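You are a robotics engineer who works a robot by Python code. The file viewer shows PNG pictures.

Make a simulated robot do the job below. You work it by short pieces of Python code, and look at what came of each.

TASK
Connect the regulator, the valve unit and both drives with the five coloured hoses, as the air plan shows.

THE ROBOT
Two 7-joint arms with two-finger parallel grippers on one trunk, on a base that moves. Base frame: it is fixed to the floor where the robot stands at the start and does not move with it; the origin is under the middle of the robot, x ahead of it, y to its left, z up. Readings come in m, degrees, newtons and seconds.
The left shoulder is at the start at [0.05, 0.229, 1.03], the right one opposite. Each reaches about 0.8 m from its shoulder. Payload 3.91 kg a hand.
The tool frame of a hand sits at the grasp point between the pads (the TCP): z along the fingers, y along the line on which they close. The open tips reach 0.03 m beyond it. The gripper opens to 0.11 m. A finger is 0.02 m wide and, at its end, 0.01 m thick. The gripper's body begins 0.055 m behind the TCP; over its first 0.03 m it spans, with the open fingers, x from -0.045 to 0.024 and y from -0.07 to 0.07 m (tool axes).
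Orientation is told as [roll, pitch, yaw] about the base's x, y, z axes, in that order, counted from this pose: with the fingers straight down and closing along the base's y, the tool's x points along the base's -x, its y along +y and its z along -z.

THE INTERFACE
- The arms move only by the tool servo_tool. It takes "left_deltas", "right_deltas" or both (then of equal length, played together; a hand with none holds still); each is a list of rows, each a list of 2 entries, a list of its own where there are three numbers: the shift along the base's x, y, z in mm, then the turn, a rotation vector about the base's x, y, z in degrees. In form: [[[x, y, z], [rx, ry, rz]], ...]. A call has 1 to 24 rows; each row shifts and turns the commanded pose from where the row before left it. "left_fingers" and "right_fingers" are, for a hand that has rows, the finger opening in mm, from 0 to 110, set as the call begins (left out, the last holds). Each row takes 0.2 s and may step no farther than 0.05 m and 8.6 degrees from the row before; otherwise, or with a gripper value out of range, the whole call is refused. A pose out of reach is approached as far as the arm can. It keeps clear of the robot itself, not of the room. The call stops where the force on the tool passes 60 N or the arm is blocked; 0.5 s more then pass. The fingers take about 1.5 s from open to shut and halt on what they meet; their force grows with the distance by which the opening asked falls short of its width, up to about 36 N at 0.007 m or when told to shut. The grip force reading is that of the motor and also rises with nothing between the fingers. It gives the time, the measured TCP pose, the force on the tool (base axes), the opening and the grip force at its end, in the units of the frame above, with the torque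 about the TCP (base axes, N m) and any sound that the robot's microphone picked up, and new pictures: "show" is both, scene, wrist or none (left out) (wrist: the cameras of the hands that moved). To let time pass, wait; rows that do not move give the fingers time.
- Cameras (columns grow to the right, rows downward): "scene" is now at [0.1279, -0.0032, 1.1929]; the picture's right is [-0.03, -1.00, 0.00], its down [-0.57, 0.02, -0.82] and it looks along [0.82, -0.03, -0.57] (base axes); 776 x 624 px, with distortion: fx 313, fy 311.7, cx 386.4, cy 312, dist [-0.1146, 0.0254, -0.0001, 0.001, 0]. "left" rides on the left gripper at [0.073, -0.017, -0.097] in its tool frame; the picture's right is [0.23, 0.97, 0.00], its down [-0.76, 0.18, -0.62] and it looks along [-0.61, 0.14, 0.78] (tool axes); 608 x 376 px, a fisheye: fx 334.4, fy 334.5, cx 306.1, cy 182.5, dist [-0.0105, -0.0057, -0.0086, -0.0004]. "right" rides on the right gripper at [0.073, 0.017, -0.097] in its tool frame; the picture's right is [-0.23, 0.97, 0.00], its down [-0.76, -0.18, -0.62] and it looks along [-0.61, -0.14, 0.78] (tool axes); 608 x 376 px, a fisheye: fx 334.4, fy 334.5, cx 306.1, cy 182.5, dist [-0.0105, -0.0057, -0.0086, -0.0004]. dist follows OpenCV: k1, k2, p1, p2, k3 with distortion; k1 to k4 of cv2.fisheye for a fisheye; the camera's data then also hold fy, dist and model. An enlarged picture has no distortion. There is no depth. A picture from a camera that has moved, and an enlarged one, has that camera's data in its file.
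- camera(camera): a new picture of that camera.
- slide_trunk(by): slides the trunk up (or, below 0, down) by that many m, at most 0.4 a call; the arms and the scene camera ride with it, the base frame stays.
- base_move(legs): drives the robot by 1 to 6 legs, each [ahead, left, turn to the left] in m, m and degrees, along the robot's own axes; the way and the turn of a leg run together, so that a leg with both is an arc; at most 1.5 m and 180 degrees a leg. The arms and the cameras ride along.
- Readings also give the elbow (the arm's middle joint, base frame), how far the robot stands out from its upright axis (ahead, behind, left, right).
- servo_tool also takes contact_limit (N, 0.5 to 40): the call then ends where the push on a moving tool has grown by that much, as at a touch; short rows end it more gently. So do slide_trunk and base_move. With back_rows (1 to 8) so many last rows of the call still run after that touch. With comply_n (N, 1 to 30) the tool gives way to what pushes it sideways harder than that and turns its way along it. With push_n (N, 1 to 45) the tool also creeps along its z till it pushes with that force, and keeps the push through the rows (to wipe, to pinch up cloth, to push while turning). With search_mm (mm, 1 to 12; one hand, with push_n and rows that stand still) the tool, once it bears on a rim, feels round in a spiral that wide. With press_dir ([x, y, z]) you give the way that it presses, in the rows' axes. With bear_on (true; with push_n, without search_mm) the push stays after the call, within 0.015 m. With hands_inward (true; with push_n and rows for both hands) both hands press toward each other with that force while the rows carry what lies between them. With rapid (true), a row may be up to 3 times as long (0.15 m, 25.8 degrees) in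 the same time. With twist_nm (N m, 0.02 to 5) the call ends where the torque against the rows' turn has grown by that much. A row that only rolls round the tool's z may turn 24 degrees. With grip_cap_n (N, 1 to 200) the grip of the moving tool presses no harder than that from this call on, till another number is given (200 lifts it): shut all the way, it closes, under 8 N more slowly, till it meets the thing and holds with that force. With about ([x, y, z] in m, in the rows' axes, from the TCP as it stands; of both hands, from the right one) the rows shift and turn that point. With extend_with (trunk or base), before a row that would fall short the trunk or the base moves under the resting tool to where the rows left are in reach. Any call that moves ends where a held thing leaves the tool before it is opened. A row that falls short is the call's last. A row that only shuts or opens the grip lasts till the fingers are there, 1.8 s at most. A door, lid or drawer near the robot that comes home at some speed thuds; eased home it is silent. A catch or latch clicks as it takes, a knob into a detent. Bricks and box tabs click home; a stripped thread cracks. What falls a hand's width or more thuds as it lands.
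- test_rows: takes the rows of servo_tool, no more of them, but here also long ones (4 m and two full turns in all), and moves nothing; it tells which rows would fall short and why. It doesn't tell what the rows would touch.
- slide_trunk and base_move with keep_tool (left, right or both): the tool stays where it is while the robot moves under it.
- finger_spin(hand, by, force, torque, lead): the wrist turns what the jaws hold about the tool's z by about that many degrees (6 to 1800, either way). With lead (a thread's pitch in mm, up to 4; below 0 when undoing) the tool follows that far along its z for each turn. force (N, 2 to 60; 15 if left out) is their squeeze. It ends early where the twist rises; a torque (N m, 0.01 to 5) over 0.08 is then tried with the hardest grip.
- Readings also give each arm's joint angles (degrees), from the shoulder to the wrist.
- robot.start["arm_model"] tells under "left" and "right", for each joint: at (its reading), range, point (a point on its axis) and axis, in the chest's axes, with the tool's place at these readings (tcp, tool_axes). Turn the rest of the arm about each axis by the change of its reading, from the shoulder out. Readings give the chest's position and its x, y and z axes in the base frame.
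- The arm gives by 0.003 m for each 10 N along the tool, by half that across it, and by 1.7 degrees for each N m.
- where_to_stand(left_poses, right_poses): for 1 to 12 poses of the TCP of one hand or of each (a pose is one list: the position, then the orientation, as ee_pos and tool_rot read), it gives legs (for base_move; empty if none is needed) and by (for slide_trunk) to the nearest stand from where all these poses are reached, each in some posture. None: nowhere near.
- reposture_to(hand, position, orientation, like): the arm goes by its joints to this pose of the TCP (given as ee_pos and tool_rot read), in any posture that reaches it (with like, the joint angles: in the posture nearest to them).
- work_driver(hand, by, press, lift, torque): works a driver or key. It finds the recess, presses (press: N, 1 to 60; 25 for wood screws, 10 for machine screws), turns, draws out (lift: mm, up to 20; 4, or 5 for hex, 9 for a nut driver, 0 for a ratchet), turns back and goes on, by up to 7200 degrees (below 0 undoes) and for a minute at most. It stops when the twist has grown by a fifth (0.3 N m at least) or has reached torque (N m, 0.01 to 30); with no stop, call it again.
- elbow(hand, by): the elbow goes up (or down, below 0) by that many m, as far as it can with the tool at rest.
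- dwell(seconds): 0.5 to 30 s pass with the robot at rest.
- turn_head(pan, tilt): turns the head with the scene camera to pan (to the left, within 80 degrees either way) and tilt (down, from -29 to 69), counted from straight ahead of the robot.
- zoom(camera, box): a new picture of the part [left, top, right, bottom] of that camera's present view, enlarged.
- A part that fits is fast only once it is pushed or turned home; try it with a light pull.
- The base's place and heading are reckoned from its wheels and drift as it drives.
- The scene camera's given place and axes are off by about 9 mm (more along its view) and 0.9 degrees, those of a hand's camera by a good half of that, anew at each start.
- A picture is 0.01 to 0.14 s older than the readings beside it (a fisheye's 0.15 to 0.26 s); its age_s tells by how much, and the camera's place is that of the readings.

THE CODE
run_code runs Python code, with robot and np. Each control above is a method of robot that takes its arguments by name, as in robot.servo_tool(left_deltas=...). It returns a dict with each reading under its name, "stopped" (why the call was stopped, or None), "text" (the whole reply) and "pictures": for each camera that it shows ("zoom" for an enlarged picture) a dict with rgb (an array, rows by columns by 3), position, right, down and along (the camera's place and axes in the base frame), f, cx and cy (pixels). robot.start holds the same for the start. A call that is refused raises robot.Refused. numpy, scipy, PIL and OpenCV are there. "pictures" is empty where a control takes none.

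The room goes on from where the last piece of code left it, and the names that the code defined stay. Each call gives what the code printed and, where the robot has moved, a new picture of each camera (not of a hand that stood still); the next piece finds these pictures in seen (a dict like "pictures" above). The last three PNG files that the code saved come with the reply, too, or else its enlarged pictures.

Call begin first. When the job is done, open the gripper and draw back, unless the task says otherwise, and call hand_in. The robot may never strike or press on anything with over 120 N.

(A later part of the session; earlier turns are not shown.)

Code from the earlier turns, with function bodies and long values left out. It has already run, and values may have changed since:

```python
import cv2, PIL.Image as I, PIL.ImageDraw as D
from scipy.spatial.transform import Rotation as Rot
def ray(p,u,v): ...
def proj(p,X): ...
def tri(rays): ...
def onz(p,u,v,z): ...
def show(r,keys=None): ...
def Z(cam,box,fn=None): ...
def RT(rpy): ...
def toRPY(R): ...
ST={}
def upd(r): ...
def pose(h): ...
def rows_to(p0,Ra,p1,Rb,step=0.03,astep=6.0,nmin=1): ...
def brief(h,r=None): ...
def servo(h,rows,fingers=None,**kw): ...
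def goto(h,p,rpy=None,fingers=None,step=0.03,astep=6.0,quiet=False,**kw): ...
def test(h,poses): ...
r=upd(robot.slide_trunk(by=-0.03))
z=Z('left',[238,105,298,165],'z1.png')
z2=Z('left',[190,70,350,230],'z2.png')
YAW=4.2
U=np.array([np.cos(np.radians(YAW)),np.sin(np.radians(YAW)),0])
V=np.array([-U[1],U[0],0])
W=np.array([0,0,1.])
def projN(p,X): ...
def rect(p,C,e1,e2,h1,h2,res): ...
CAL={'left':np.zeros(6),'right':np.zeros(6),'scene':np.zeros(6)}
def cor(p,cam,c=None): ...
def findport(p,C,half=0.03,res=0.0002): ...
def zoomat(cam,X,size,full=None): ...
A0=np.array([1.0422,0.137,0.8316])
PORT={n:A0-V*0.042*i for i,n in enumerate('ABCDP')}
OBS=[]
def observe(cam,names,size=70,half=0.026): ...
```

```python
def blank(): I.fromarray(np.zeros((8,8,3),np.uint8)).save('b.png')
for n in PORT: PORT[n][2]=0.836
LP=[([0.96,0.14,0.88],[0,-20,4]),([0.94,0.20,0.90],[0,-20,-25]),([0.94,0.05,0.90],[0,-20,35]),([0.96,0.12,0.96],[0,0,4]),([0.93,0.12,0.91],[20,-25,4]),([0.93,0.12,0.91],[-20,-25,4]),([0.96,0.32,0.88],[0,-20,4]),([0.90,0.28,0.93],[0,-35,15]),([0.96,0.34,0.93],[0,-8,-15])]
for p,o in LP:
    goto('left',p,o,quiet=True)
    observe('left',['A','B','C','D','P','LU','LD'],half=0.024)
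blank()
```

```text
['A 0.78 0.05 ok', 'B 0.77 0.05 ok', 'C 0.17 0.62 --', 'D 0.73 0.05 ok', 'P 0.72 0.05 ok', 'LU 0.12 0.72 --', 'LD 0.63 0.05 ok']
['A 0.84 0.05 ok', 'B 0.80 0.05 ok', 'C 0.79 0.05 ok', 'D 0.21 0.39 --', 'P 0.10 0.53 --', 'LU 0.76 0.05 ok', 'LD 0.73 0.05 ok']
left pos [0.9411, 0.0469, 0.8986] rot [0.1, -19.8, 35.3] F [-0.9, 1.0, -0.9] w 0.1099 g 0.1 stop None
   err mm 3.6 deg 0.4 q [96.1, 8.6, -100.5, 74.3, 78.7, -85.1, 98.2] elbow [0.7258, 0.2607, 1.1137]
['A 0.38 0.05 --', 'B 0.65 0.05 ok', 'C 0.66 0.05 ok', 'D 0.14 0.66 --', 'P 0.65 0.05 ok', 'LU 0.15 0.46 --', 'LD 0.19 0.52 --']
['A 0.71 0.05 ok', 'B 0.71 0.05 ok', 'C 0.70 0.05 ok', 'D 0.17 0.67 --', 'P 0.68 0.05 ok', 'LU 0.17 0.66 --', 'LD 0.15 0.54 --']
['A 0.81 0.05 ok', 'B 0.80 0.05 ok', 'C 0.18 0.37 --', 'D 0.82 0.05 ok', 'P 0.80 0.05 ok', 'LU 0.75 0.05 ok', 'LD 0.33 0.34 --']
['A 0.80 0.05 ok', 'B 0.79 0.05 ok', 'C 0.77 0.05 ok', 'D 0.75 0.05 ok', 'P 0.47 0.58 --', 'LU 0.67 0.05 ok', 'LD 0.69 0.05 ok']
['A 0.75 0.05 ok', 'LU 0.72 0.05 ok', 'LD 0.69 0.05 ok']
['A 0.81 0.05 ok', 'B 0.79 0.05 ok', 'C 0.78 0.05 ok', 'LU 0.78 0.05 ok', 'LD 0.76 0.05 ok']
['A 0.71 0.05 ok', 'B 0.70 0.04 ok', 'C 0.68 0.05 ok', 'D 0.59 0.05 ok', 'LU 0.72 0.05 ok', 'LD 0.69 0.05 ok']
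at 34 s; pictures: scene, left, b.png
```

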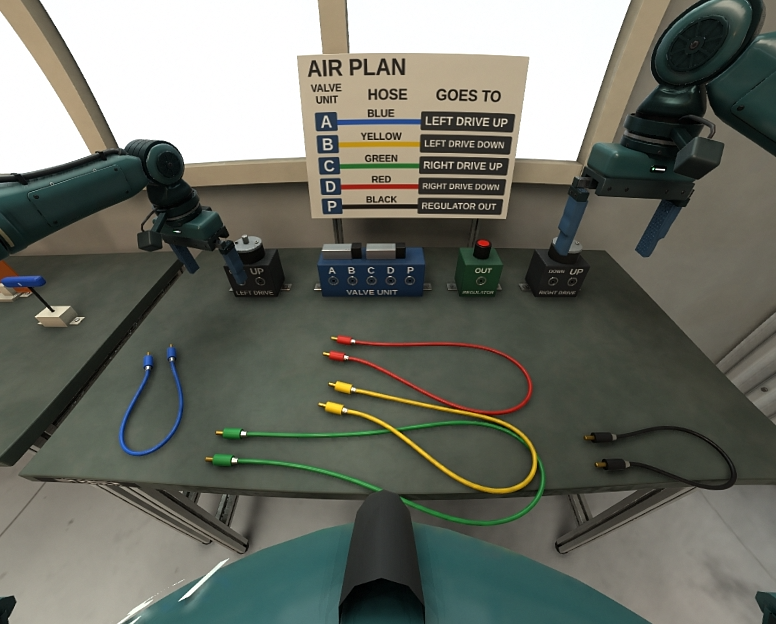

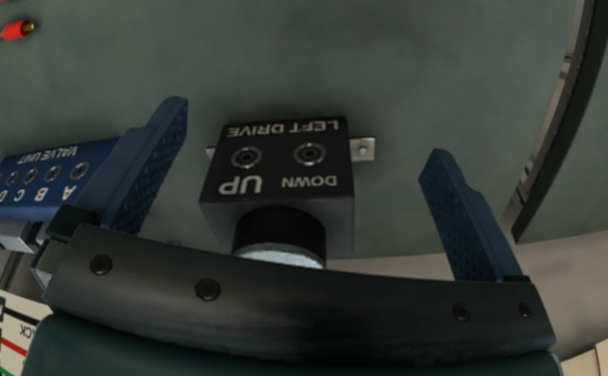

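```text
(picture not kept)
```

```python
from scipy.optimize import least_squares
def bundle(cams,obs=None,verbose=True):
    obs=[o for o in (obs or OBS) if o['cam'] in cams]
    names=sorted({o['n'] for o in obs})
    def unpack(x): return {c:x[6*i:6*i+6] for i,c in enumerate(cams)},{n:x[6*len(cams)+3*i:6*len(cams)+3*i+3] for i,n in enumerate(names)}
    def res(x):
        C,P=unpack(x); out=[]
        for o in obs:
            q=cor(o['p'],o['cam'],C[o['cam']]); d=np.linalg.norm(P[o['n']]-q['position'])
            out+=list((projN(q,P[o['n']])[0]-o['uv'])/q['f']*d*1000)
        for c in cams: out+=list(C[c][:3]/0.005*0.3)+list(C[c][3:]/0.009*0.3)
        return np.array(out)
    x0=np.concatenate([CAL[c] for c in cams]+[PORT[n] for n in names])
    s=least_squares(res,x0,loss='soft_l1',f_scale=0.5,x_scale=0.001)
    C,P=unpack(s.x); rr=res(s.x)[:2*len(obs)].reshape(-1,2)
    if verbose:
        for c in cams: print(c,C[c][:3]*1000,np.degrees(C[c][3:]))
        for n in names: print(n,P[n],'u,v',round(P[n]@U,4),round(P[n]@V,4))
        print('rms mm',rr.std(0))
        for t in sorted({(o['cam'],o['t']) for o in obs}):
            idx=[i for i,o in enumerate(obs) if (o['cam'],o['t'])==t]; print(t,rr[idx].mean(0).round(2),rr[idx].std(0).round(2))
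    return C,P
C,P=bundle(['left']); CAL.update(C); PORT.update(P)
```

```text
left [-4.4614 -3.5359  1.5911] [-0.2107 -0.294   0.2547]
A [1.0337 0.1307 0.844 ] u,v 1.0405 0.0547
B [1.0356 0.091  0.8444] u,v 1.0395 0.0149
C [1.0377 0.0512 0.8445] u,v 1.0387 -0.0249
D [1.0408 0.0106 0.844 ] u,v 1.0387 -0.0657
LD [1.0201 0.3325 0.8448] u,v 1.0417 0.2569
LU [1.024  0.2887 0.844 ] u,v 1.0424 0.2129
P [ 1.0421 -0.0282  0.8447] u,v 1.0373 -0.1045
rms mm [0.8675 0.3919]
('left', 12.5) [ 1.22 -0.64] [0.61 0.2 ]
('left', 14.2) [-0.59 -0.55] [0.25 0.16]
('left', 16.3) [-0.76 -0.13] [0.43 0.13]
('left', 19.4) [-1.36  0.2 ] [0.06 0.06]
('left', 21.8) [-0.66  0.12] [0.16 0.17]
('left', 24.1) [0.71 0.13] [0.43 0.12]
('left', 27.1) [0.55 0.24] [0.82 0.2 ]
('left', 29.6) [0.04 0.48] [0.38 0.05]
('left', 31.5) [ 0.53 -0.14] [0.25 0.11]
('left', 34.0) [-0.16  0.34] [0.23 0.19]
at 34 s; pictures: none, as the robot has not moved
```

```python
goto('left',[0.85,0.36,1.0],[0,-20,4],quiet=True)
upd(robot.dwell(seconds=0.5))
sc=robot.camera(camera='scene')['pictures']['scene']
def onplane(p,u,v,P0,n):
    o,d=ray(p,u,v); return o+d*((P0-o)@n)/(d@n)
dA=PORT['P']-onplane(sc,410,280,PORT['P'],U); print(dA)
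for n,uv in [('R',(481,281)),('RD',(552,281)),('RU',(571,281))]:
    PORT[n]=onplane(sc,*uv,PORT['P'],U)+dA; PORT[n][2]=0.844; print(n,PORT[n])
RP=[([0.96,-0.36,0.93],[0,-20,4]),([0.99,-0.38,0.88],[0,-20,4]),([0.97,-0.30,0.90],[0,-20,-25]),([0.97,-0.25,0.91],[20,-25,4]),([0.98,-0.18,0.88],[0,-20,4]),([0.96,-0.20,0.90],[0,-20,35]),([0.97,-0.08,0.96],[0,0,4]),([0.94,-0.05,0.91],[-20,-25,4]),([0.97,0.01,0.88],[0,-20,4]),([0.92,-0.02,0.93],[0,-35,-15])]
for p,o in RP:
    goto('right',p,o,quiet=True)
    observe('right',['A','B','C','D','P','R','RD','RU'],half=0.026)
C,P=bundle(['left','right']); CAL.update(C); PORT.update(P)
blank()
```

```text
[ 0.0002 -0.0029  0.0022]
R [ 1.0532 -0.1792  0.844 ]
RD [ 1.0648 -0.337   0.844 ]
RU [ 1.0681 -0.381   0.844 ]
['R 0.47 0.05 --', 'RD 0.79 0.05 ok', 'RU 0.81 0.05 ok']
['R 0.16 0.61 --', 'RD 0.75 0.05 ok', 'RU 0.75 0.05 ok']
['R 0.78 0.05 ok', 'RD 0.85 0.05 ok', 'RU 0.82 0.05 ok']
['A 0.20 0.67 --', 'B 0.18 0.59 --', 'C 0.29 0.04 --', 'D 0.22 0.04 --', 'P 0.77 0.04 ok', 'R 0.79 0.05 ok', 'RD 0.20 0.71 --', 'RU 0.78 0.05 ok']
['D 0.78 0.05 ok', 'P 0.81 0.05 ok', 'R 0.87 0.05 ok', 'RD 0.71 0.05 ok', 'RU 0.77 0.05 ok']
['A 0.14 0.66 --', 'B 0.16 0.74 --', 'C 0.17 0.59 --', 'D 0.29 0.05 --', 'P 0.80 0.05 ok', 'R 0.79 0.05 ok', 'RD 0.79 0.05 ok']
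['A 0.64 0.04 ok', 'B 0.65 0.04 ok', 'C 0.15 0.75 --', 'D 0.46 0.27 --', 'P 0.73 0.05 ok', 'R 0.72 0.05 ok', 'RD 0.71 0.05 ok', 'RU 0.66 0.05 ok']
['B 0.82 0.05 ok', 'C 0.18 0.48 --', 'D 0.50 0.66 --', 'P 0.88 0.05 ok', 'R 0.82 0.05 ok', 'RD 0.77 0.04 ok', 'RU 0.73 0.04 ok']
['A 0.19 0.41 --', 'B 0.55 0.19 --', 'C 0.87 0.05 ok', 'D 0.91 0.05 ok', 'P 0.91 0.05 ok', 'R 0.79 0.05 ok']
['A 0.79 0.05 ok', 'B 0.80 0.05 ok', 'C 0.81 0.05 ok', 'D 0.86 0.05 ok', 'P 0.86 0.05 ok', 'R 0.80 0.05 ok', 'RD 0.65 0.04 ok', 'RU 0.74 0.05 ok']
left [-4.3628 -4.8613  1.1239] [-0.264  -0.2398  0.2872]
right [-4.133   1.5289  4.4003] [ 0.1722 -0.3118  0.0153]
A [1.0325 0.1311 0.8434] u,v 1.0393 0.0552
B [1.0348 0.091  0.8434] u,v 1.0387 0.015
C [1.0372 0.0511 0.8433] u,v 1.0381 -0.025
D [1.0398 0.0107 0.843 ] u,v 1.0378 -0.0654
LD [1.0192 0.3326 0.844 ] u,v 1.0408 0.2571
LU [1.0232 0.2888 0.8432] u,v 1.0416 0.2131
P [ 1.0417 -0.0288  0.8433] u,v 1.0368 -0.105
R [ 1.0498 -0.1792  0.843 ] u,v 1.0339 -0.2556
RD [ 1.0583 -0.3362  0.843 ] u,v 1.0309 -0.4128
RU [ 1.0609 -0.3803  0.8428] u,v 1.0302 -0.457
rms mm [0.8132 0.5917]
('left', 12.5) [ 1.16 -0.72] [0.53 0.29]
('left', 14.2) [-0.45 -0.61] [0.05 0.24]
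('left', 16.3) [-1.13 -0.21] [0.57 0.18]
('left', 19.4) [-1.1  0.1] [0.18 0.11]
('left', 21.8) [-0.56  0.14] [0.06 0.16]
('left', 24.1) [0.52 0.06] [0.25 0.08]
('left', 27.1) [0.75 0.27] [0.91 0.21]
('left', 29.6) [0.2  0.69] [0.41 0.19]
('left', 31.5) [0.62 0.06] [0.4  0.16]
('left', 34.0) [-0.16  0.31] [0.16 0.23]
('right', 38.2) [-0.27  1.06] [0.1  0.03]
('right', 39.9) [0.41 0.1 ] [0.06 0.02]
('right', 41.8) [1.19 0.05] [0.48 0.14]
('right', 44.3) [-0.66 -0.02] [0.05 0.29]
('right', 46.1) [0.06 0.03] [0.74 0.07]
('right', 48.2) [-1.18 -0.66] [0.64 0.16]
('right', 50.7) [ 0.51 -1.21] [0.81 0.43]
('right', 52.9) [-0.09  1.1 ] [0.22 0.35]
('right', 54.7) [0.35 0.42] [0.21 0.15]
('right', 56.7) [-0.04 -0.07] [0.22 0.07]
at 57 s; pictures: scene, right, left, b.png
```

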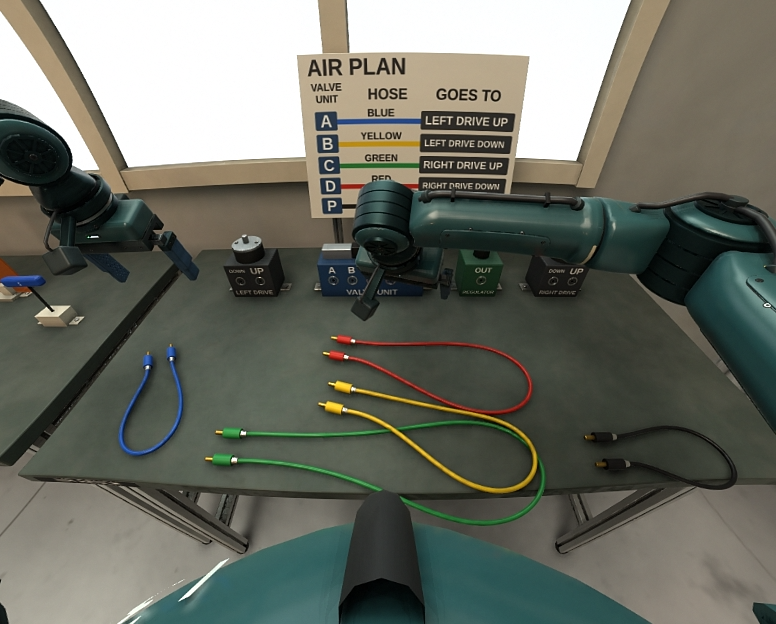

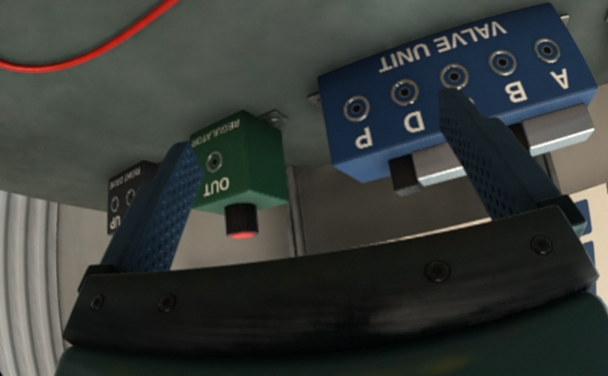

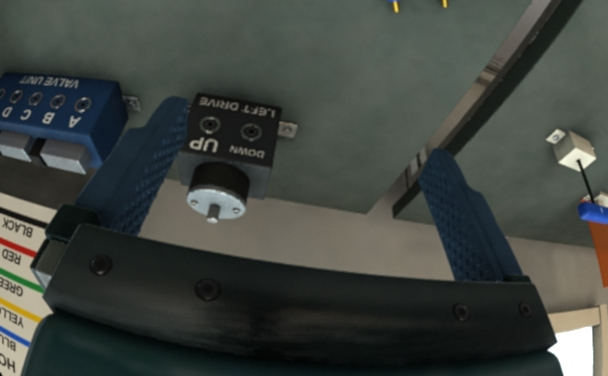

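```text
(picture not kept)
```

```python
YAW=3.35
U=np.array([np.cos(np.radians(YAW)),np.sin(np.radians(YAW)),0]); V=np.array([-U[1],U[0],0])
goto('right',[0.88,-0.36,1.0],[0,-20,4],quiet=True)
sc=robot.camera(camera='scene')['pictures']['scene']
for n,uv in [('bL',(148,361)),('bR',(171,353))]: print(n,onz(sc,*uv,0.803))
goto('left',[0.82,0.43,0.90],[0,-18,4],quiet=True)
upd(robot.dwell(seconds=0.6))
f1=robot.camera(camera='left')['pictures']['left']
za=Z('left',[200,20,420,240],'z1.png')
```

```text
bL [0.8166 0.452  0.803 ]
bR [0.8395 0.4167 0.803 ]
left pos [0.8182, 0.4329, 0.9003] rot [-0.2, -18.1, 3.9] F [0.7, -0.2, -0.1] w 0.1099 g 0.1 stop None
   err mm 3.4 deg 0.3 q [98.0, 80.0, -98.9, 105.0, 83.3, -72.2, 26.2] elbow [0.4736, 0.5184, 1.0874]
at 62 s; pictures: scene, right, left, z1.png
```

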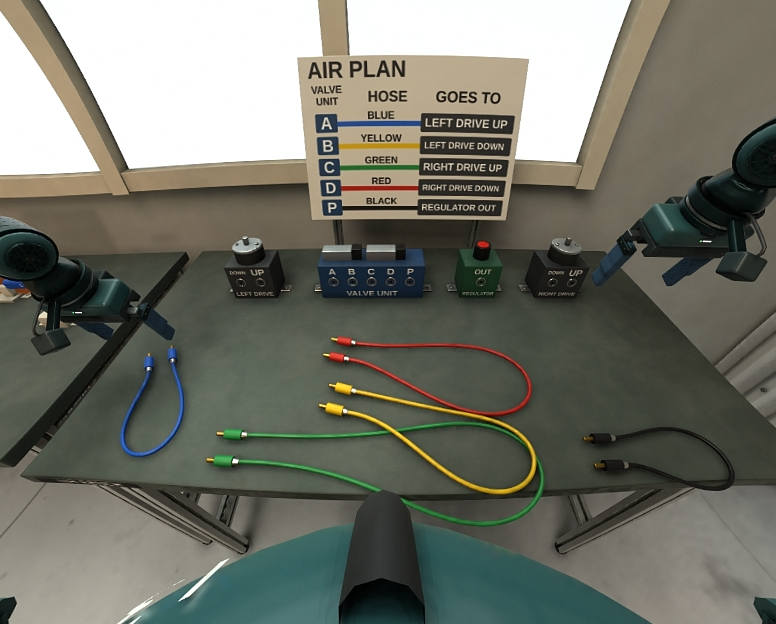

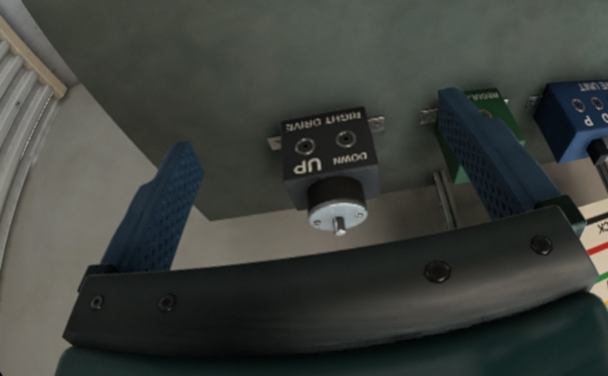

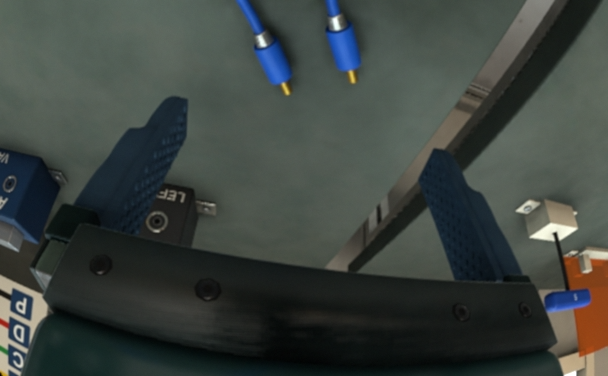

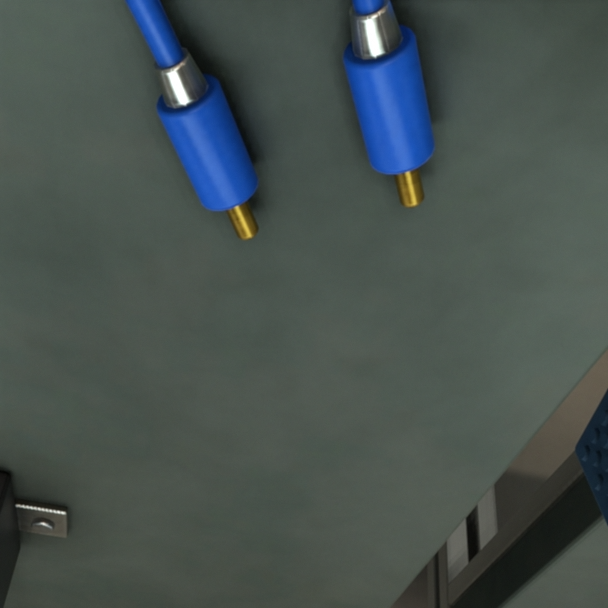

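```python
goto('left',[0.80,0.43,0.89],[0,-10,-60],quiet=True)
upd(robot.dwell(seconds=0.6))
f2=robot.camera(camera='left')['pictures']['left']
zb=zoomat('left',[0.83,0.43,0.803],200,f2); I.fromarray(zb['rgb']).save('z1.png')
goto('left',[0.88,0.33,0.88],[0,-18,4],fingers=32,quiet=True)
goto('left',[0.88,0.33,0.838],[0,-18,4],quiet=True)
r=servo('left',[[[0,0,-1],[0,0,0]]]*22,contact_limit=2.5); brief('left')
upd(robot.dwell(seconds=0.6)); brief('left'); print(ST['left_mean force'])
servo('left',[[[0,0,15],[0,0,0]]]*2); brief('left')
```

```text
left pos [0.8819, 0.3305, 0.8357] rot [-0.1, -17.6, 3.9] F [-0.3, -0.1, 0.0] w 0.0315 g 0.1 stop None
   err mm 3.0 deg 0.4 q [86.9, 60.5, -97.1, 99.7, 74.8, -67.2, 42.8] elbow [0.5725, 0.485, 1.0691]
STOPPED stopped in row 8 (left hand): the force on the tool changed by as much as was asked; the commanded pose now lies on the row's line, as far along as the tool got
left pos [0.8801, 0.3307, 0.8315] rot [-0.1, -17.5, 3.8] F [0.4, 0.4, 0.1] w 0.0315 g 0.1 stop stopped in row 8 (left hand): the force on the tool changed by as much as was asked; the commanded pose now lies on the row's line, as far along as the tool got
left pos [0.8799, 0.3302, 0.8304] rot [-0.1, -17.6, 3.8] F [-1.3, -0.6, 0.1] w 0.0315 g 0.0 stop None
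[-0.22, -0.1, 0.23]
left pos [0.8795, 0.3309, 0.8603] rot [-0.1, -17.8, 3.9] F [-0.3, 0.5, -0.1] w 0.0318 g 0.0 stop None
at 72 s; pictures: scene, left, z1.png
```

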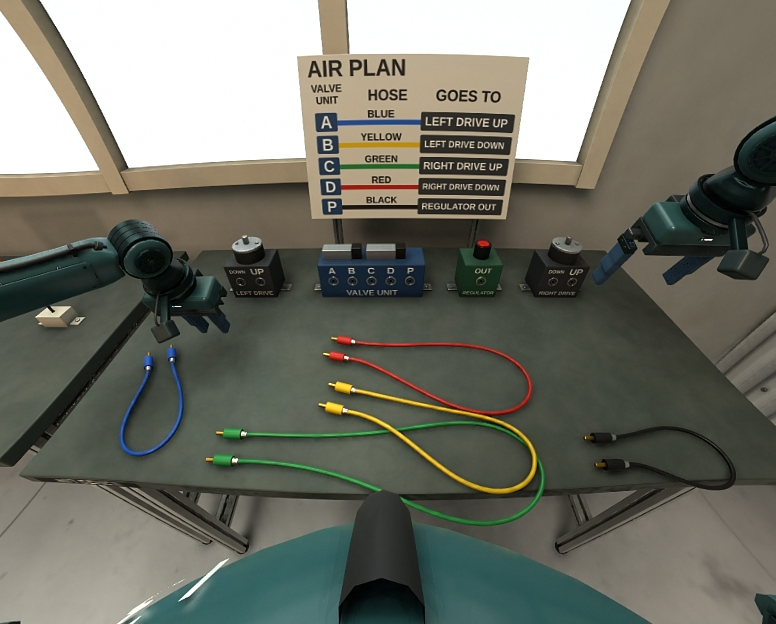

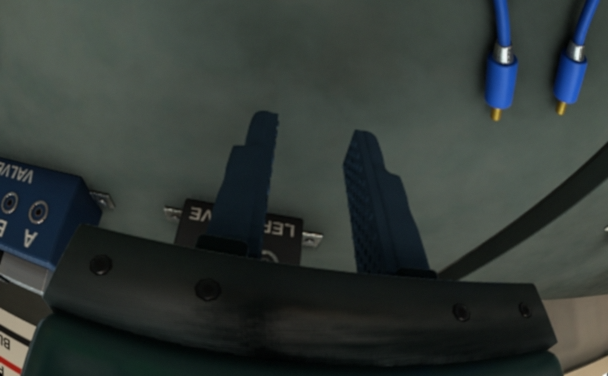

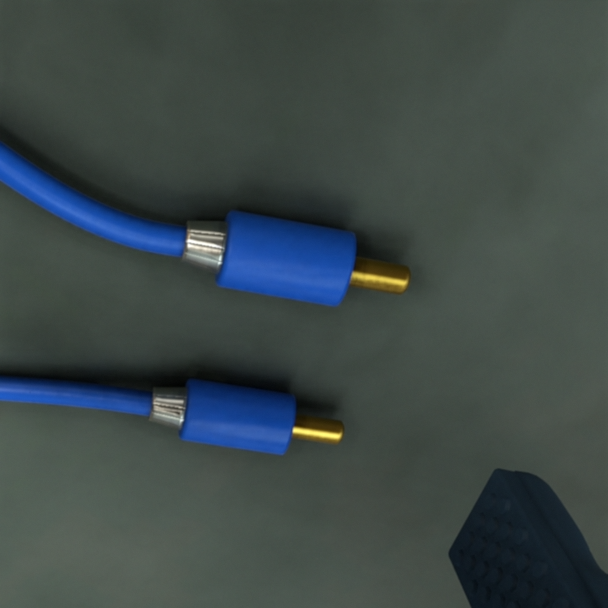

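```python
a_,b_=cor(za,'left'),cor(zb,'left')
for nm,a,b in [('R tip',(247,232),(409,280)),('L tip',(412,200),(343,432)),('R ferr end',(172,62),(184,242)),('L ferr end',(370,8),(152,403))]:
    print(nm,tri([ray(a_,*a),ray(b_,*b)]))
def topview(p,C,yaw,h1=0.05,h2=0.03,res=0.0002,grid=True):
    e1=np.array([np.cos(np.radians(yaw)),np.sin(np.radians(yaw)),0]); e2=np.array([e1[1],-e1[0],0])
    im,X=rect(p,np.array(C),e1,e2,h1,h2,res); return im
ims=[topview(q,[0.835,0.415,0.806],-15) for q in (a_,b_)]
I.fromarray(np.vstack(ims)).save('z1.png')
goto('left',[0.88,0.33,0.836],quiet=True)
for i in range(8):
    servo('left',[[[0,0,-1],[0,0,0]]]+[[[0,0,0],[0,0,0]]]*3); print(ST['left_ee_pos'],ST.get('left_mean force'))
    if ST['left_mean force'][2]>3: break
servo('left',[[[0,0,15],[0,0,0]]]*2); brief('left')
```

```text
R tip (array([0.888 , 0.436 , 0.7524]), [0.018997395439002515, 0.0189973954390025])
L tip (array([0.8196, 0.4449, 0.8461]), [0.008437308208997005, 0.00843730820899695])
R ferr end (array([0.8268, 0.4051, 0.7695]), [0.019639902390253358, 0.019639902390253355])
L ferr end (array([0.7899, 0.4249, 0.8457]), [0.009139026158656667, 0.009139026158657065])
[0.8818, 0.3294, 0.8364] [0.01, -0.14, 0.17]
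[0.8813, 0.3298, 0.836] [-0.01, 0.07, 0.21]
[0.8802, 0.3304, 0.8359] [0.12, 0.18, 0.17]
[0.8801, 0.33, 0.8343] [0.0, -0.22, -0.02]
[0.8802, 0.3304, 0.8335] [0.23, 0.19, 0.32]
[0.8811, 0.3298, 0.8314] [0.17, -0.13, 0.15]
[0.8808, 0.3309, 0.8317] [-0.12, 0.1, 0.25]
[0.8807, 0.3309, 0.8317] [-0.09, 0.14, 2.45]
left pos [0.8814, 0.3302, 0.8615] rot [-0.1, -17.7, 3.9] F [-0.7, -0.2, -0.8] w 0.0312 g 0.0 stop None
at 82 s; pictures: scene, z1.png
```

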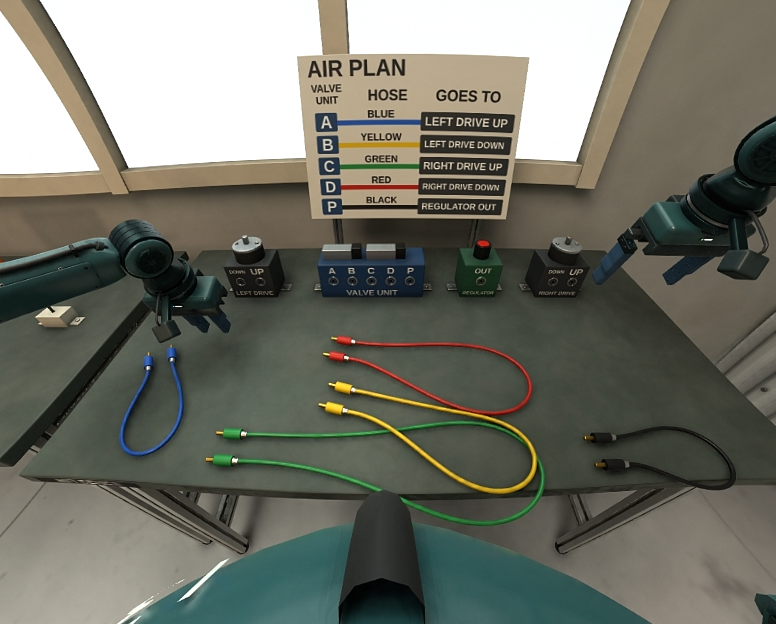

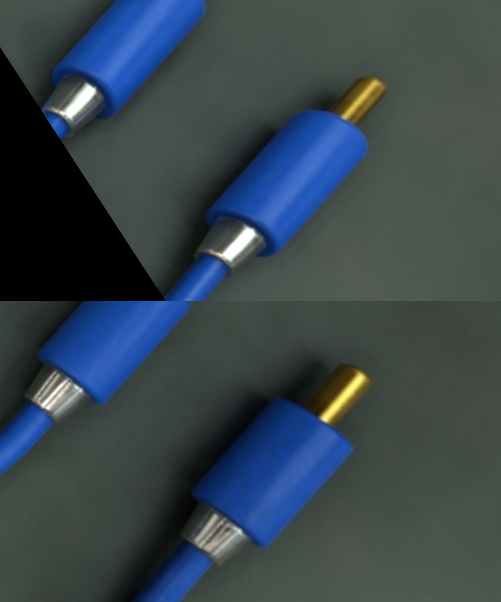

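```python
T={}
for nm,a,b in [('R tip',(247,232),(343,432)),('L tip',(412,200),(409,280)),('R ferr end',(172,62),(152,403)),('L ferr end',(370,8),(184,242))]:
    T[nm]=tri([ray(a_,*a),ray(b_,*b)]); print(nm,T[nm])
ims=[]
for s in 'RL':
    d=T[s+' tip'][0]-T[s+' ferr end'][0]; yw=np.degrees(np.arctan2(d[1],d[0])); print(s,np.linalg.norm(d),yw)
    C=(T[s+' tip'][0]+T[s+' ferr end'][0])/2
    ims.append(np.vstack([topview(q,C,yw,0.035,0.02,0.0001) for q in (a_,b_)]))
im=I.fromarray(np.hstack(ims)); im.save('z1.png'); print(im.size)
```

```text
R tip (array([0.8668, 0.4217, 0.7988]), [0.001019623981347823, 0.001019623981348003])
L tip (array([0.8426, 0.4586, 0.799 ]), [0.0011061081442866486, 0.001106108144286699])
R ferr end (array([0.8239, 0.3955, 0.8014]), [0.00137519591430909, 0.0013751959143092382])
L ferr end (array([0.7999, 0.4316, 0.8017]), [0.0013730689261781932, 0.0013730689261780523])
R 0.05031453511619533 31.54502528058058
L 0.05056778067240434 32.25623278711042
(1402, 802)
at 82 s; pictures: z1.png
```

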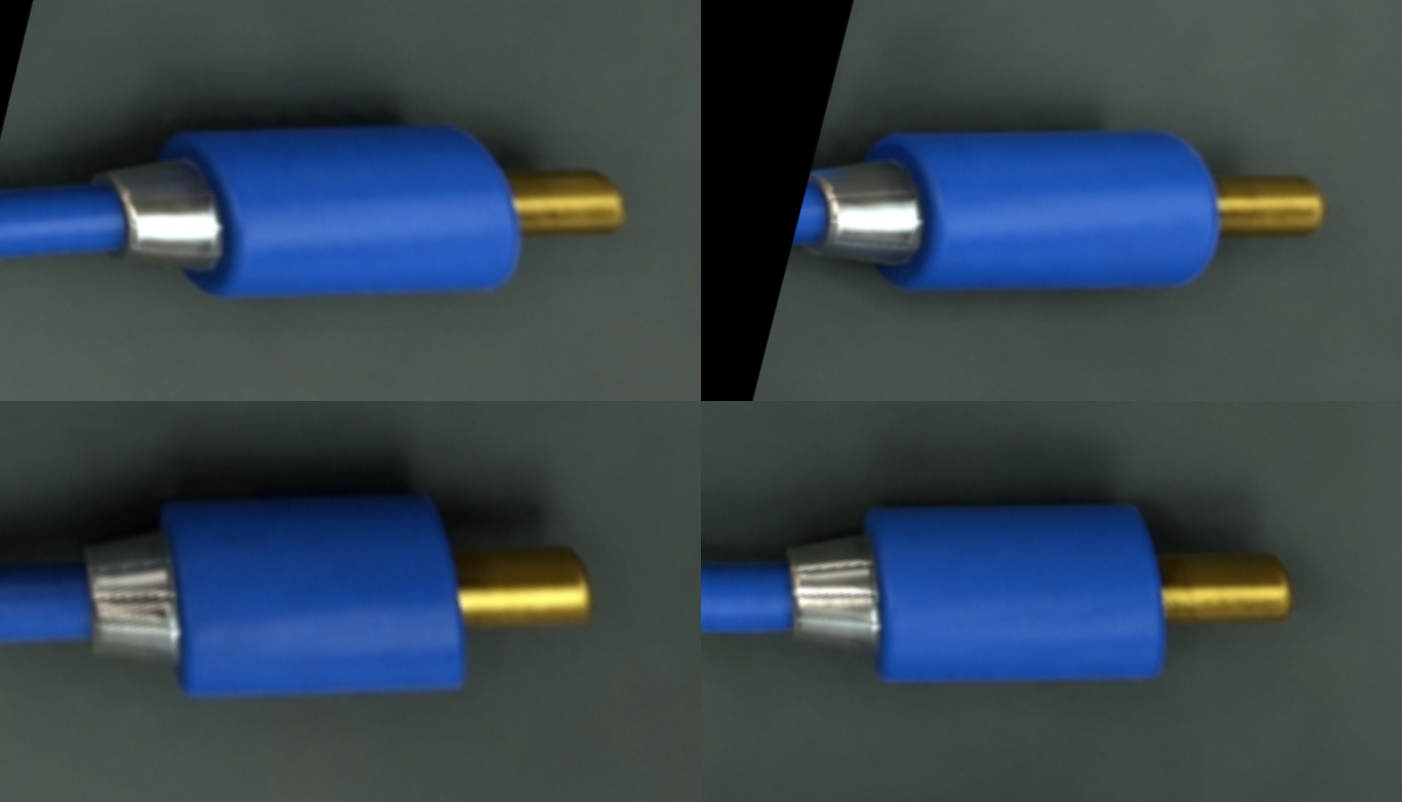

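```python
from scipy import ndimage as ndi
def colmask(rgb,col):
    h=cv2.cvtColor(cv2.GaussianBlur(np.ascontiguousarray(rgb),(0,0),0.8),cv2.COLOR_RGB2HSV).astype(int); H,Sa,Va=h[...,0],h[...,1],h[...,2]
    if col=='blue': return (H>106)&(H<125)&(Sa>150)&(Va>70)
    if col=='gold': return (H>12)&(H<34)&(Sa>110)&(Va>45)
    if col=='yellow': return (H>15)&(H<34)&(Sa>150)&(Va>70)
    if col=='red': return ((H<9)|(H>170))&(Sa>130)&(Va>55)
    if col=='green': return (H>55)&(H<82)&(Sa>125)&(Va>45)
    if col=='black': return (Va<42)&(Sa<110)
def raysN(p,uv):
    d=p['along']+np.outer((uv[:,0]-p['cx'])/p['f'],p['right'])+np.outer((uv[:,1]-p['cy'])/p['f'],p['down']); return d/np.linalg.norm(d,axis=1,keepdims=True)
DIM=dict(Rb=0.0075,Lb=0.028,rp=0.0028,Lp=0.013)
def sdcyl(X,c,a,R,s0,s1,rr):
    s=(X-c)@a; r=np.linalg.norm(X-c-s[...,None]*a,axis=-1)
    dx=r-R+rr; dy=np.abs(s-(s0+s1)/2)-(s1-s0)/2+rr
    return np.minimum(np.maximum(dx,dy),0)+np.hypot(np.maximum(dx,0),np.maximum(dy,0))-rr
def raysd(o,d,c,a,part,dim):
    if part=='body': R,s0,s1,rr=dim['Rb'],-dim['Lb']/2,dim['Lb']/2,0.001
    else: R,s0,s1,rr=dim['rp'],dim['Lb']/2-0.004,dim['Lb']/2+dim['Lp'],0.001
    m=c+a*(s0+s1)/2; t0=d@(m-o); lo=t0-0.025; hi=t0+0.025
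    for i in range(26):
        m1=lo+(hi-lo)*0.382; m2=lo+(hi-lo)*0.618
        f1=sdcyl(o+m1[:,None]*d,c,a,R,s0,s1,rr); f2=sdcyl(o+m2[:,None]*d,c,a,R,s0,s1,rr)
        k=f1<f2; hi=np.where(k,m2,hi); lo=np.where(k,lo,m1)
    return sdcyl(o+((lo+hi)/2)[:,None]*d,c,a,R,s0,s1,rr)
def axis(yaw,el=0): return np.array([np.cos(np.radians(yaw))*np.cos(np.radians(el)),np.sin(np.radians(yaw))*np.cos(np.radians(el)),np.sin(np.radians(el))])
def outline(p,c,a,part,dim=None):
    dim=dim or DIM
    R,s0,s1=(dim['Rb'],-dim['Lb']/2,dim['Lb']/2) if part=='body' else (dim['rp'],dim['Lb']/2,dim['Lb']/2+dim['Lp'])
    e1=np.cross(a,W); e1/=np.linalg.norm(e1); e2=np.cross(a,e1); th=np.linspace(0,2*np.pi,40)
    ci=np.outer(np.cos(th),e1)+np.outer(np.sin(th),e2)
    X=np.vstack([c+a*s0+ci*(R-0.001),c+a*(s0+0.001)+ci*R,c+a*(s1-0.001)+ci*R,c+a*s1+ci*(R-0.001)])
    return cv2.convexHull(projN(p,X).astype(np.float32))[:,0]
def blob(mask,uv,openr=0):
    m=mask.astype(np.uint8)
    if openr: m=cv2.morphologyEx(m,cv2.MORPH_OPEN,cv2.getStructuringElement(cv2.MORPH_ELLIPSE,(2*openr+1,2*openr+1)))
    m=ndi.binary_fill_holes(m); L,n=ndi.label(m)
    if n==0: return None
    dist,idx=ndi.distance_transform_edt(L==0,return_indices=True)
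    y,x=int(np.clip(uv[1],0,m.shape[0]-1)),int(np.clip(uv[0],0,m.shape[1]-1))
    return L==L[idx[0][y,x],idx[1][y,x]]
def contour(m,n=150):
    cs=cv2.findContours(m.astype(np.uint8),cv2.RETR_EXTERNAL,cv2.CHAIN_APPROX_NONE)[0]
    c=max(cs,key=len)[:,0].astype(float); return c[::max(1,len(c)//n)]
def edges(p,col,c,a):
    mb=blob(colmask(p['rgb'],col),projN(p,c)[0],3)
    mp=blob(colmask(p['rgb'],'gold')&~mb,projN(p,c+a*0.023)[0],2)
    cb=contour(mb); cp=contour(mp,80)
    db=ndi.distance_transform_edt(~mb); cp=cp[db[cp[:,1].astype(int),cp[:,0].astype(int)]>4]
    return cb,cp
def draw(p,c,a,pts=(),crop=None):
    im=np.ascontiguousarray(p['rgb']).copy()
    for part in('body','pin'): cv2.polylines(im,[(outline(p,c,a,part)*8).astype(np.int32)],True,(255,0,255),1,cv2.LINE_AA,3)
    for P_ in pts:
        for q in P_: cv2.circle(im,(int(q[0]),int(q[1])),1,(0,255,255),-1)
    return im
views=[a_,b_]
G=[]
for s in 'RL':
    a=axis(32); c=T[s+' tip'][0]-a*0.027; G.append((c,[edges(p,'blue',c,a) for p in views]))
def res(x):
    dim=dict(Rb=x[0],Lb=x[1],rp=x[2],Lp=x[3]); out=[]
    for i in range(2):
        c=x[4+5*i:7+5*i]; a=axis(x[7+5*i]*1000,x[8+5*i]*1000)
        for p,(cb,cp) in zip(views,G[i][1]):
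            out+=[raysd(p['position'],raysN(p,cb),c,a,'body',dim),raysd(p['position'],raysN(p,cp),c,a,'pin',dim)]
    return np.concatenate(out)*1000
x0=np.r_[0.0075,0.028,0.0028,0.013,G[0][0],0.032,0,G[1][0],0.032,0]
s=least_squares(res,x0,loss='cauchy',f_scale=0.4,x_scale=0.001,diff_step=None); x=s.x; print(x*1000, np.median(np.abs(s.fun)))
DIM=dict(Rb=x[0],Lb=x[1],rp=x[2],Lp=x[3])
I.fromarray(np.hstack([draw(p,x[4:7],axis(x[7]*1000,x[8]*1000),e) for p,e in zip(views,G[0][1])])).save('z1.png')
```

```text
[  7.6696  30.378    2.619   14.3019 846.02   406.005  796.1094  33.7211   1.0108 821.4886 443.5166 795.9551  33.1425   0.6589] 0.1666122183060625
at 82 s; pictures: z1.png
```

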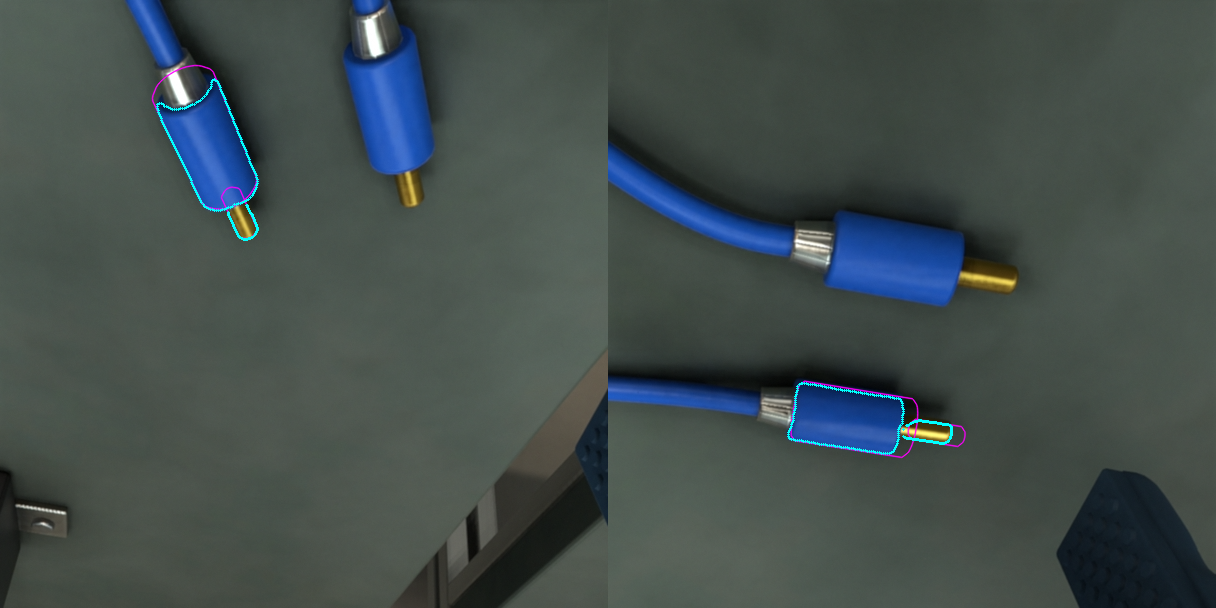

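```python
def mount(h):
    p,R=pose(h); f=robot.camera(camera=h)['pictures'][h]
    M=np.stack([f['right'],f['down'],f['along']],1)
    return R.T@(f['position']-p),R.T@M
upd(robot.dwell(seconds=0.5))
MNT={h:mount(h) for h in('left','right')}
for h in MNT: print(h,MNT[h][0],'\n',MNT[h][1])
def intool(p,h):
    q=dict(p); q['position']=MNT[h][0].copy(); q['right'],q['down'],q['along']=MNT[h][1].T.copy(); return cor(q,h)
def drawf(p,h,w):
    q=intool(p,h); im=np.ascontiguousarray(p['rgb']).copy()
    for s in(1,-1):
        X=[[0.01,s*w/2,-0.01],[0.01,s*w/2,0.03],[-0.01,s*w/2,0.03],[-0.01,s*w/2,-0.01]]
        cv2.polylines(im,[(projN(q,X)*8).astype(np.int32)],False,(255,0,255),1,cv2.LINE_AA,3)
    return im
zf=Z('left',[230,80,400,250]); 
def gam(im,g=0.6): return (255*(im/255.)**g).astype(np.uint8)
I.fromarray(gam(drawf(zf,'left',ST['left_gripper_width']))).resize((1216,1216)).save('z1.png'); print(ST['left_gripper_width'])
```

```text
left [ 0.0734 -0.0165 -0.0966] 
 [[ 0.2267 -0.7628 -0.6056]
 [ 0.974   0.1781  0.1401]
 [ 0.0011 -0.6217  0.7833]]
right [ 0.0735  0.0169 -0.0953] 
 [[-0.2259 -0.7626 -0.6061]
 [ 0.9742 -0.1764 -0.1413]
 [ 0.0008 -0.6223  0.7828]]
0.0312
at 82 s; pictures: scene, z1.png
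```

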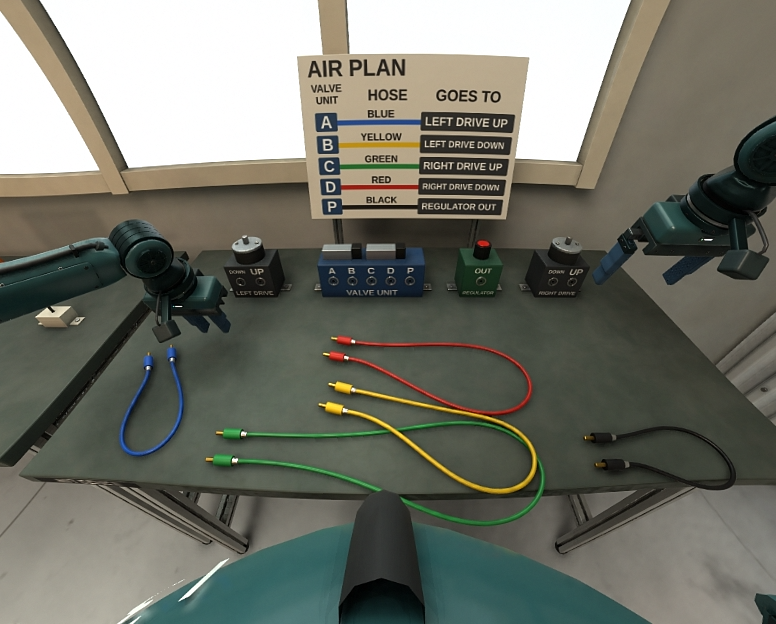

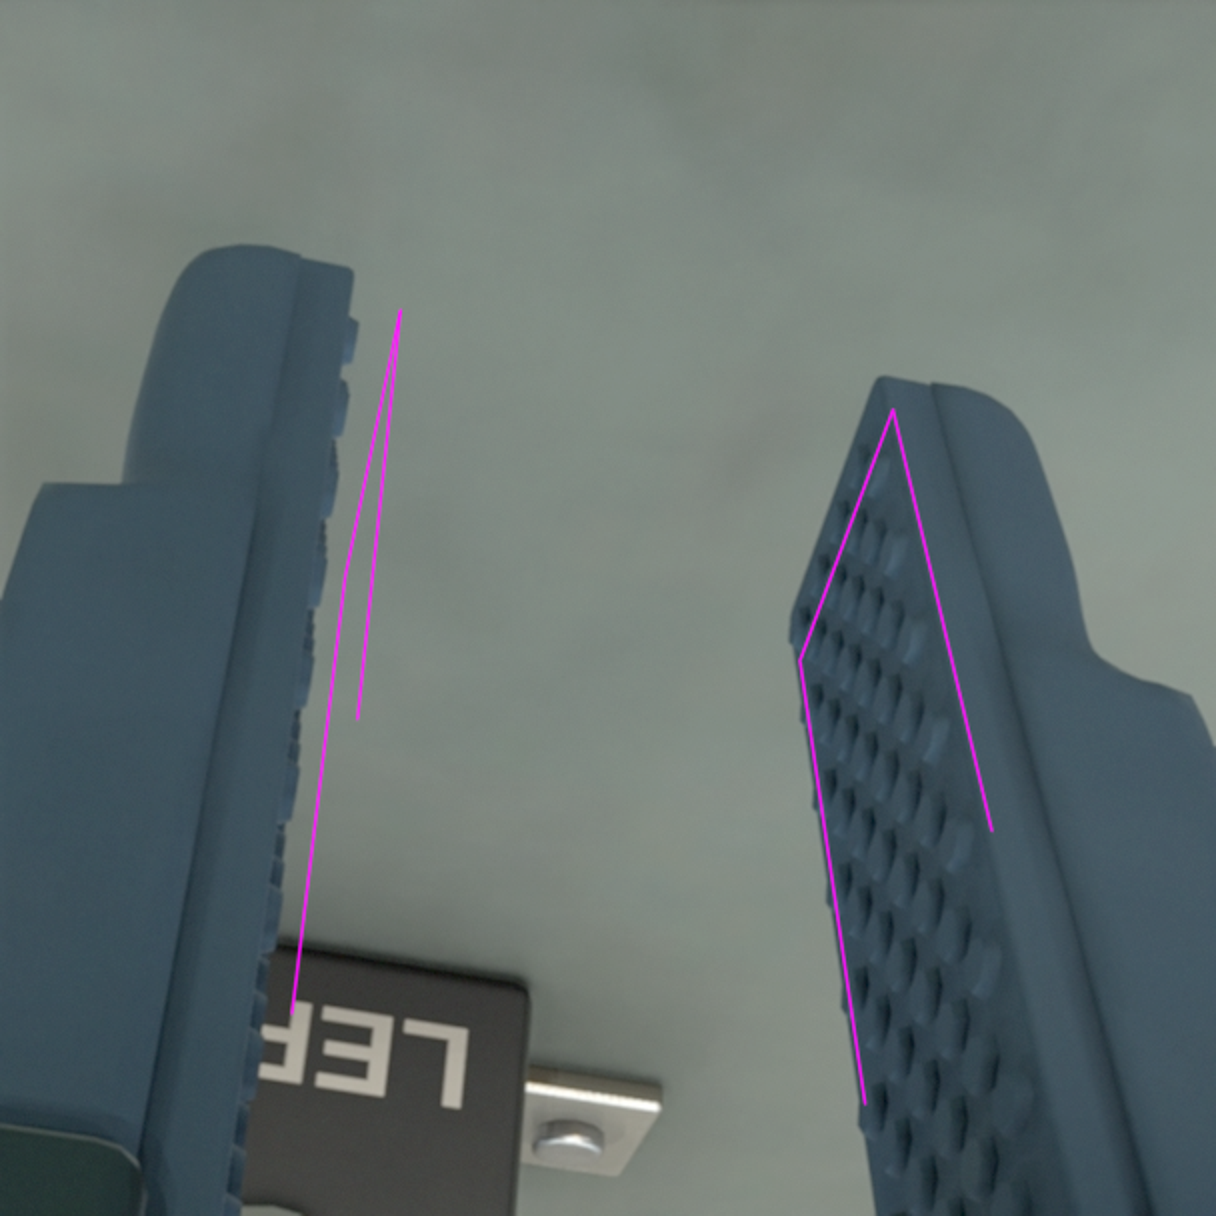

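```python
FP={}
hold=[[[0,0,0],[0,0,0]]]
goto('left',[0.88,0.33,0.90],[0,0,4],quiet=True)
goto('right',[0.88,-0.36,0.92],[0,0,4],quiet=True)
tiles=[]
for h in('left','right'):
    row=[]
    for w in (100,20):
        servo(h,hold*8,fingers=w); upd(robot.dwell(seconds=0.6)); wm=ST[h+'_gripper_width']
        f=robot.camera(camera=h)['pictures'][h]
        for s in(-1,1):
            X=np.array([0.005,s*wm/2,0.031]); uv=projN(intool(f,h),X)[0]
            z=Z(h,[uv[0]-36,uv[1]-36,uv[0]+36,uv[1]+36]); FP[h,w,s]=(z,wm)
            row.append(gam(z['rgb']))
    I.fromarray(np.vstack([np.hstack(row[:2]),np.hstack(row[2:])])).save(h+'_f.png')
print({k:v[1] for k,v in FP.items()})
```

```text
{('left', 100, -1): 0.0999, ('left', 100, 1): 0.0999, ('left', 20, -1): 0.0203, ('left', 20, 1): 0.0203, ('right', 100, -1): 0.0998, ('right', 100, 1): 0.0998, ('right', 20, -1): 0.0196, ('right', 20, 1): 0.0196}
at 97 s; pictures: scene, right, left, left_f.png, right_f.png
```

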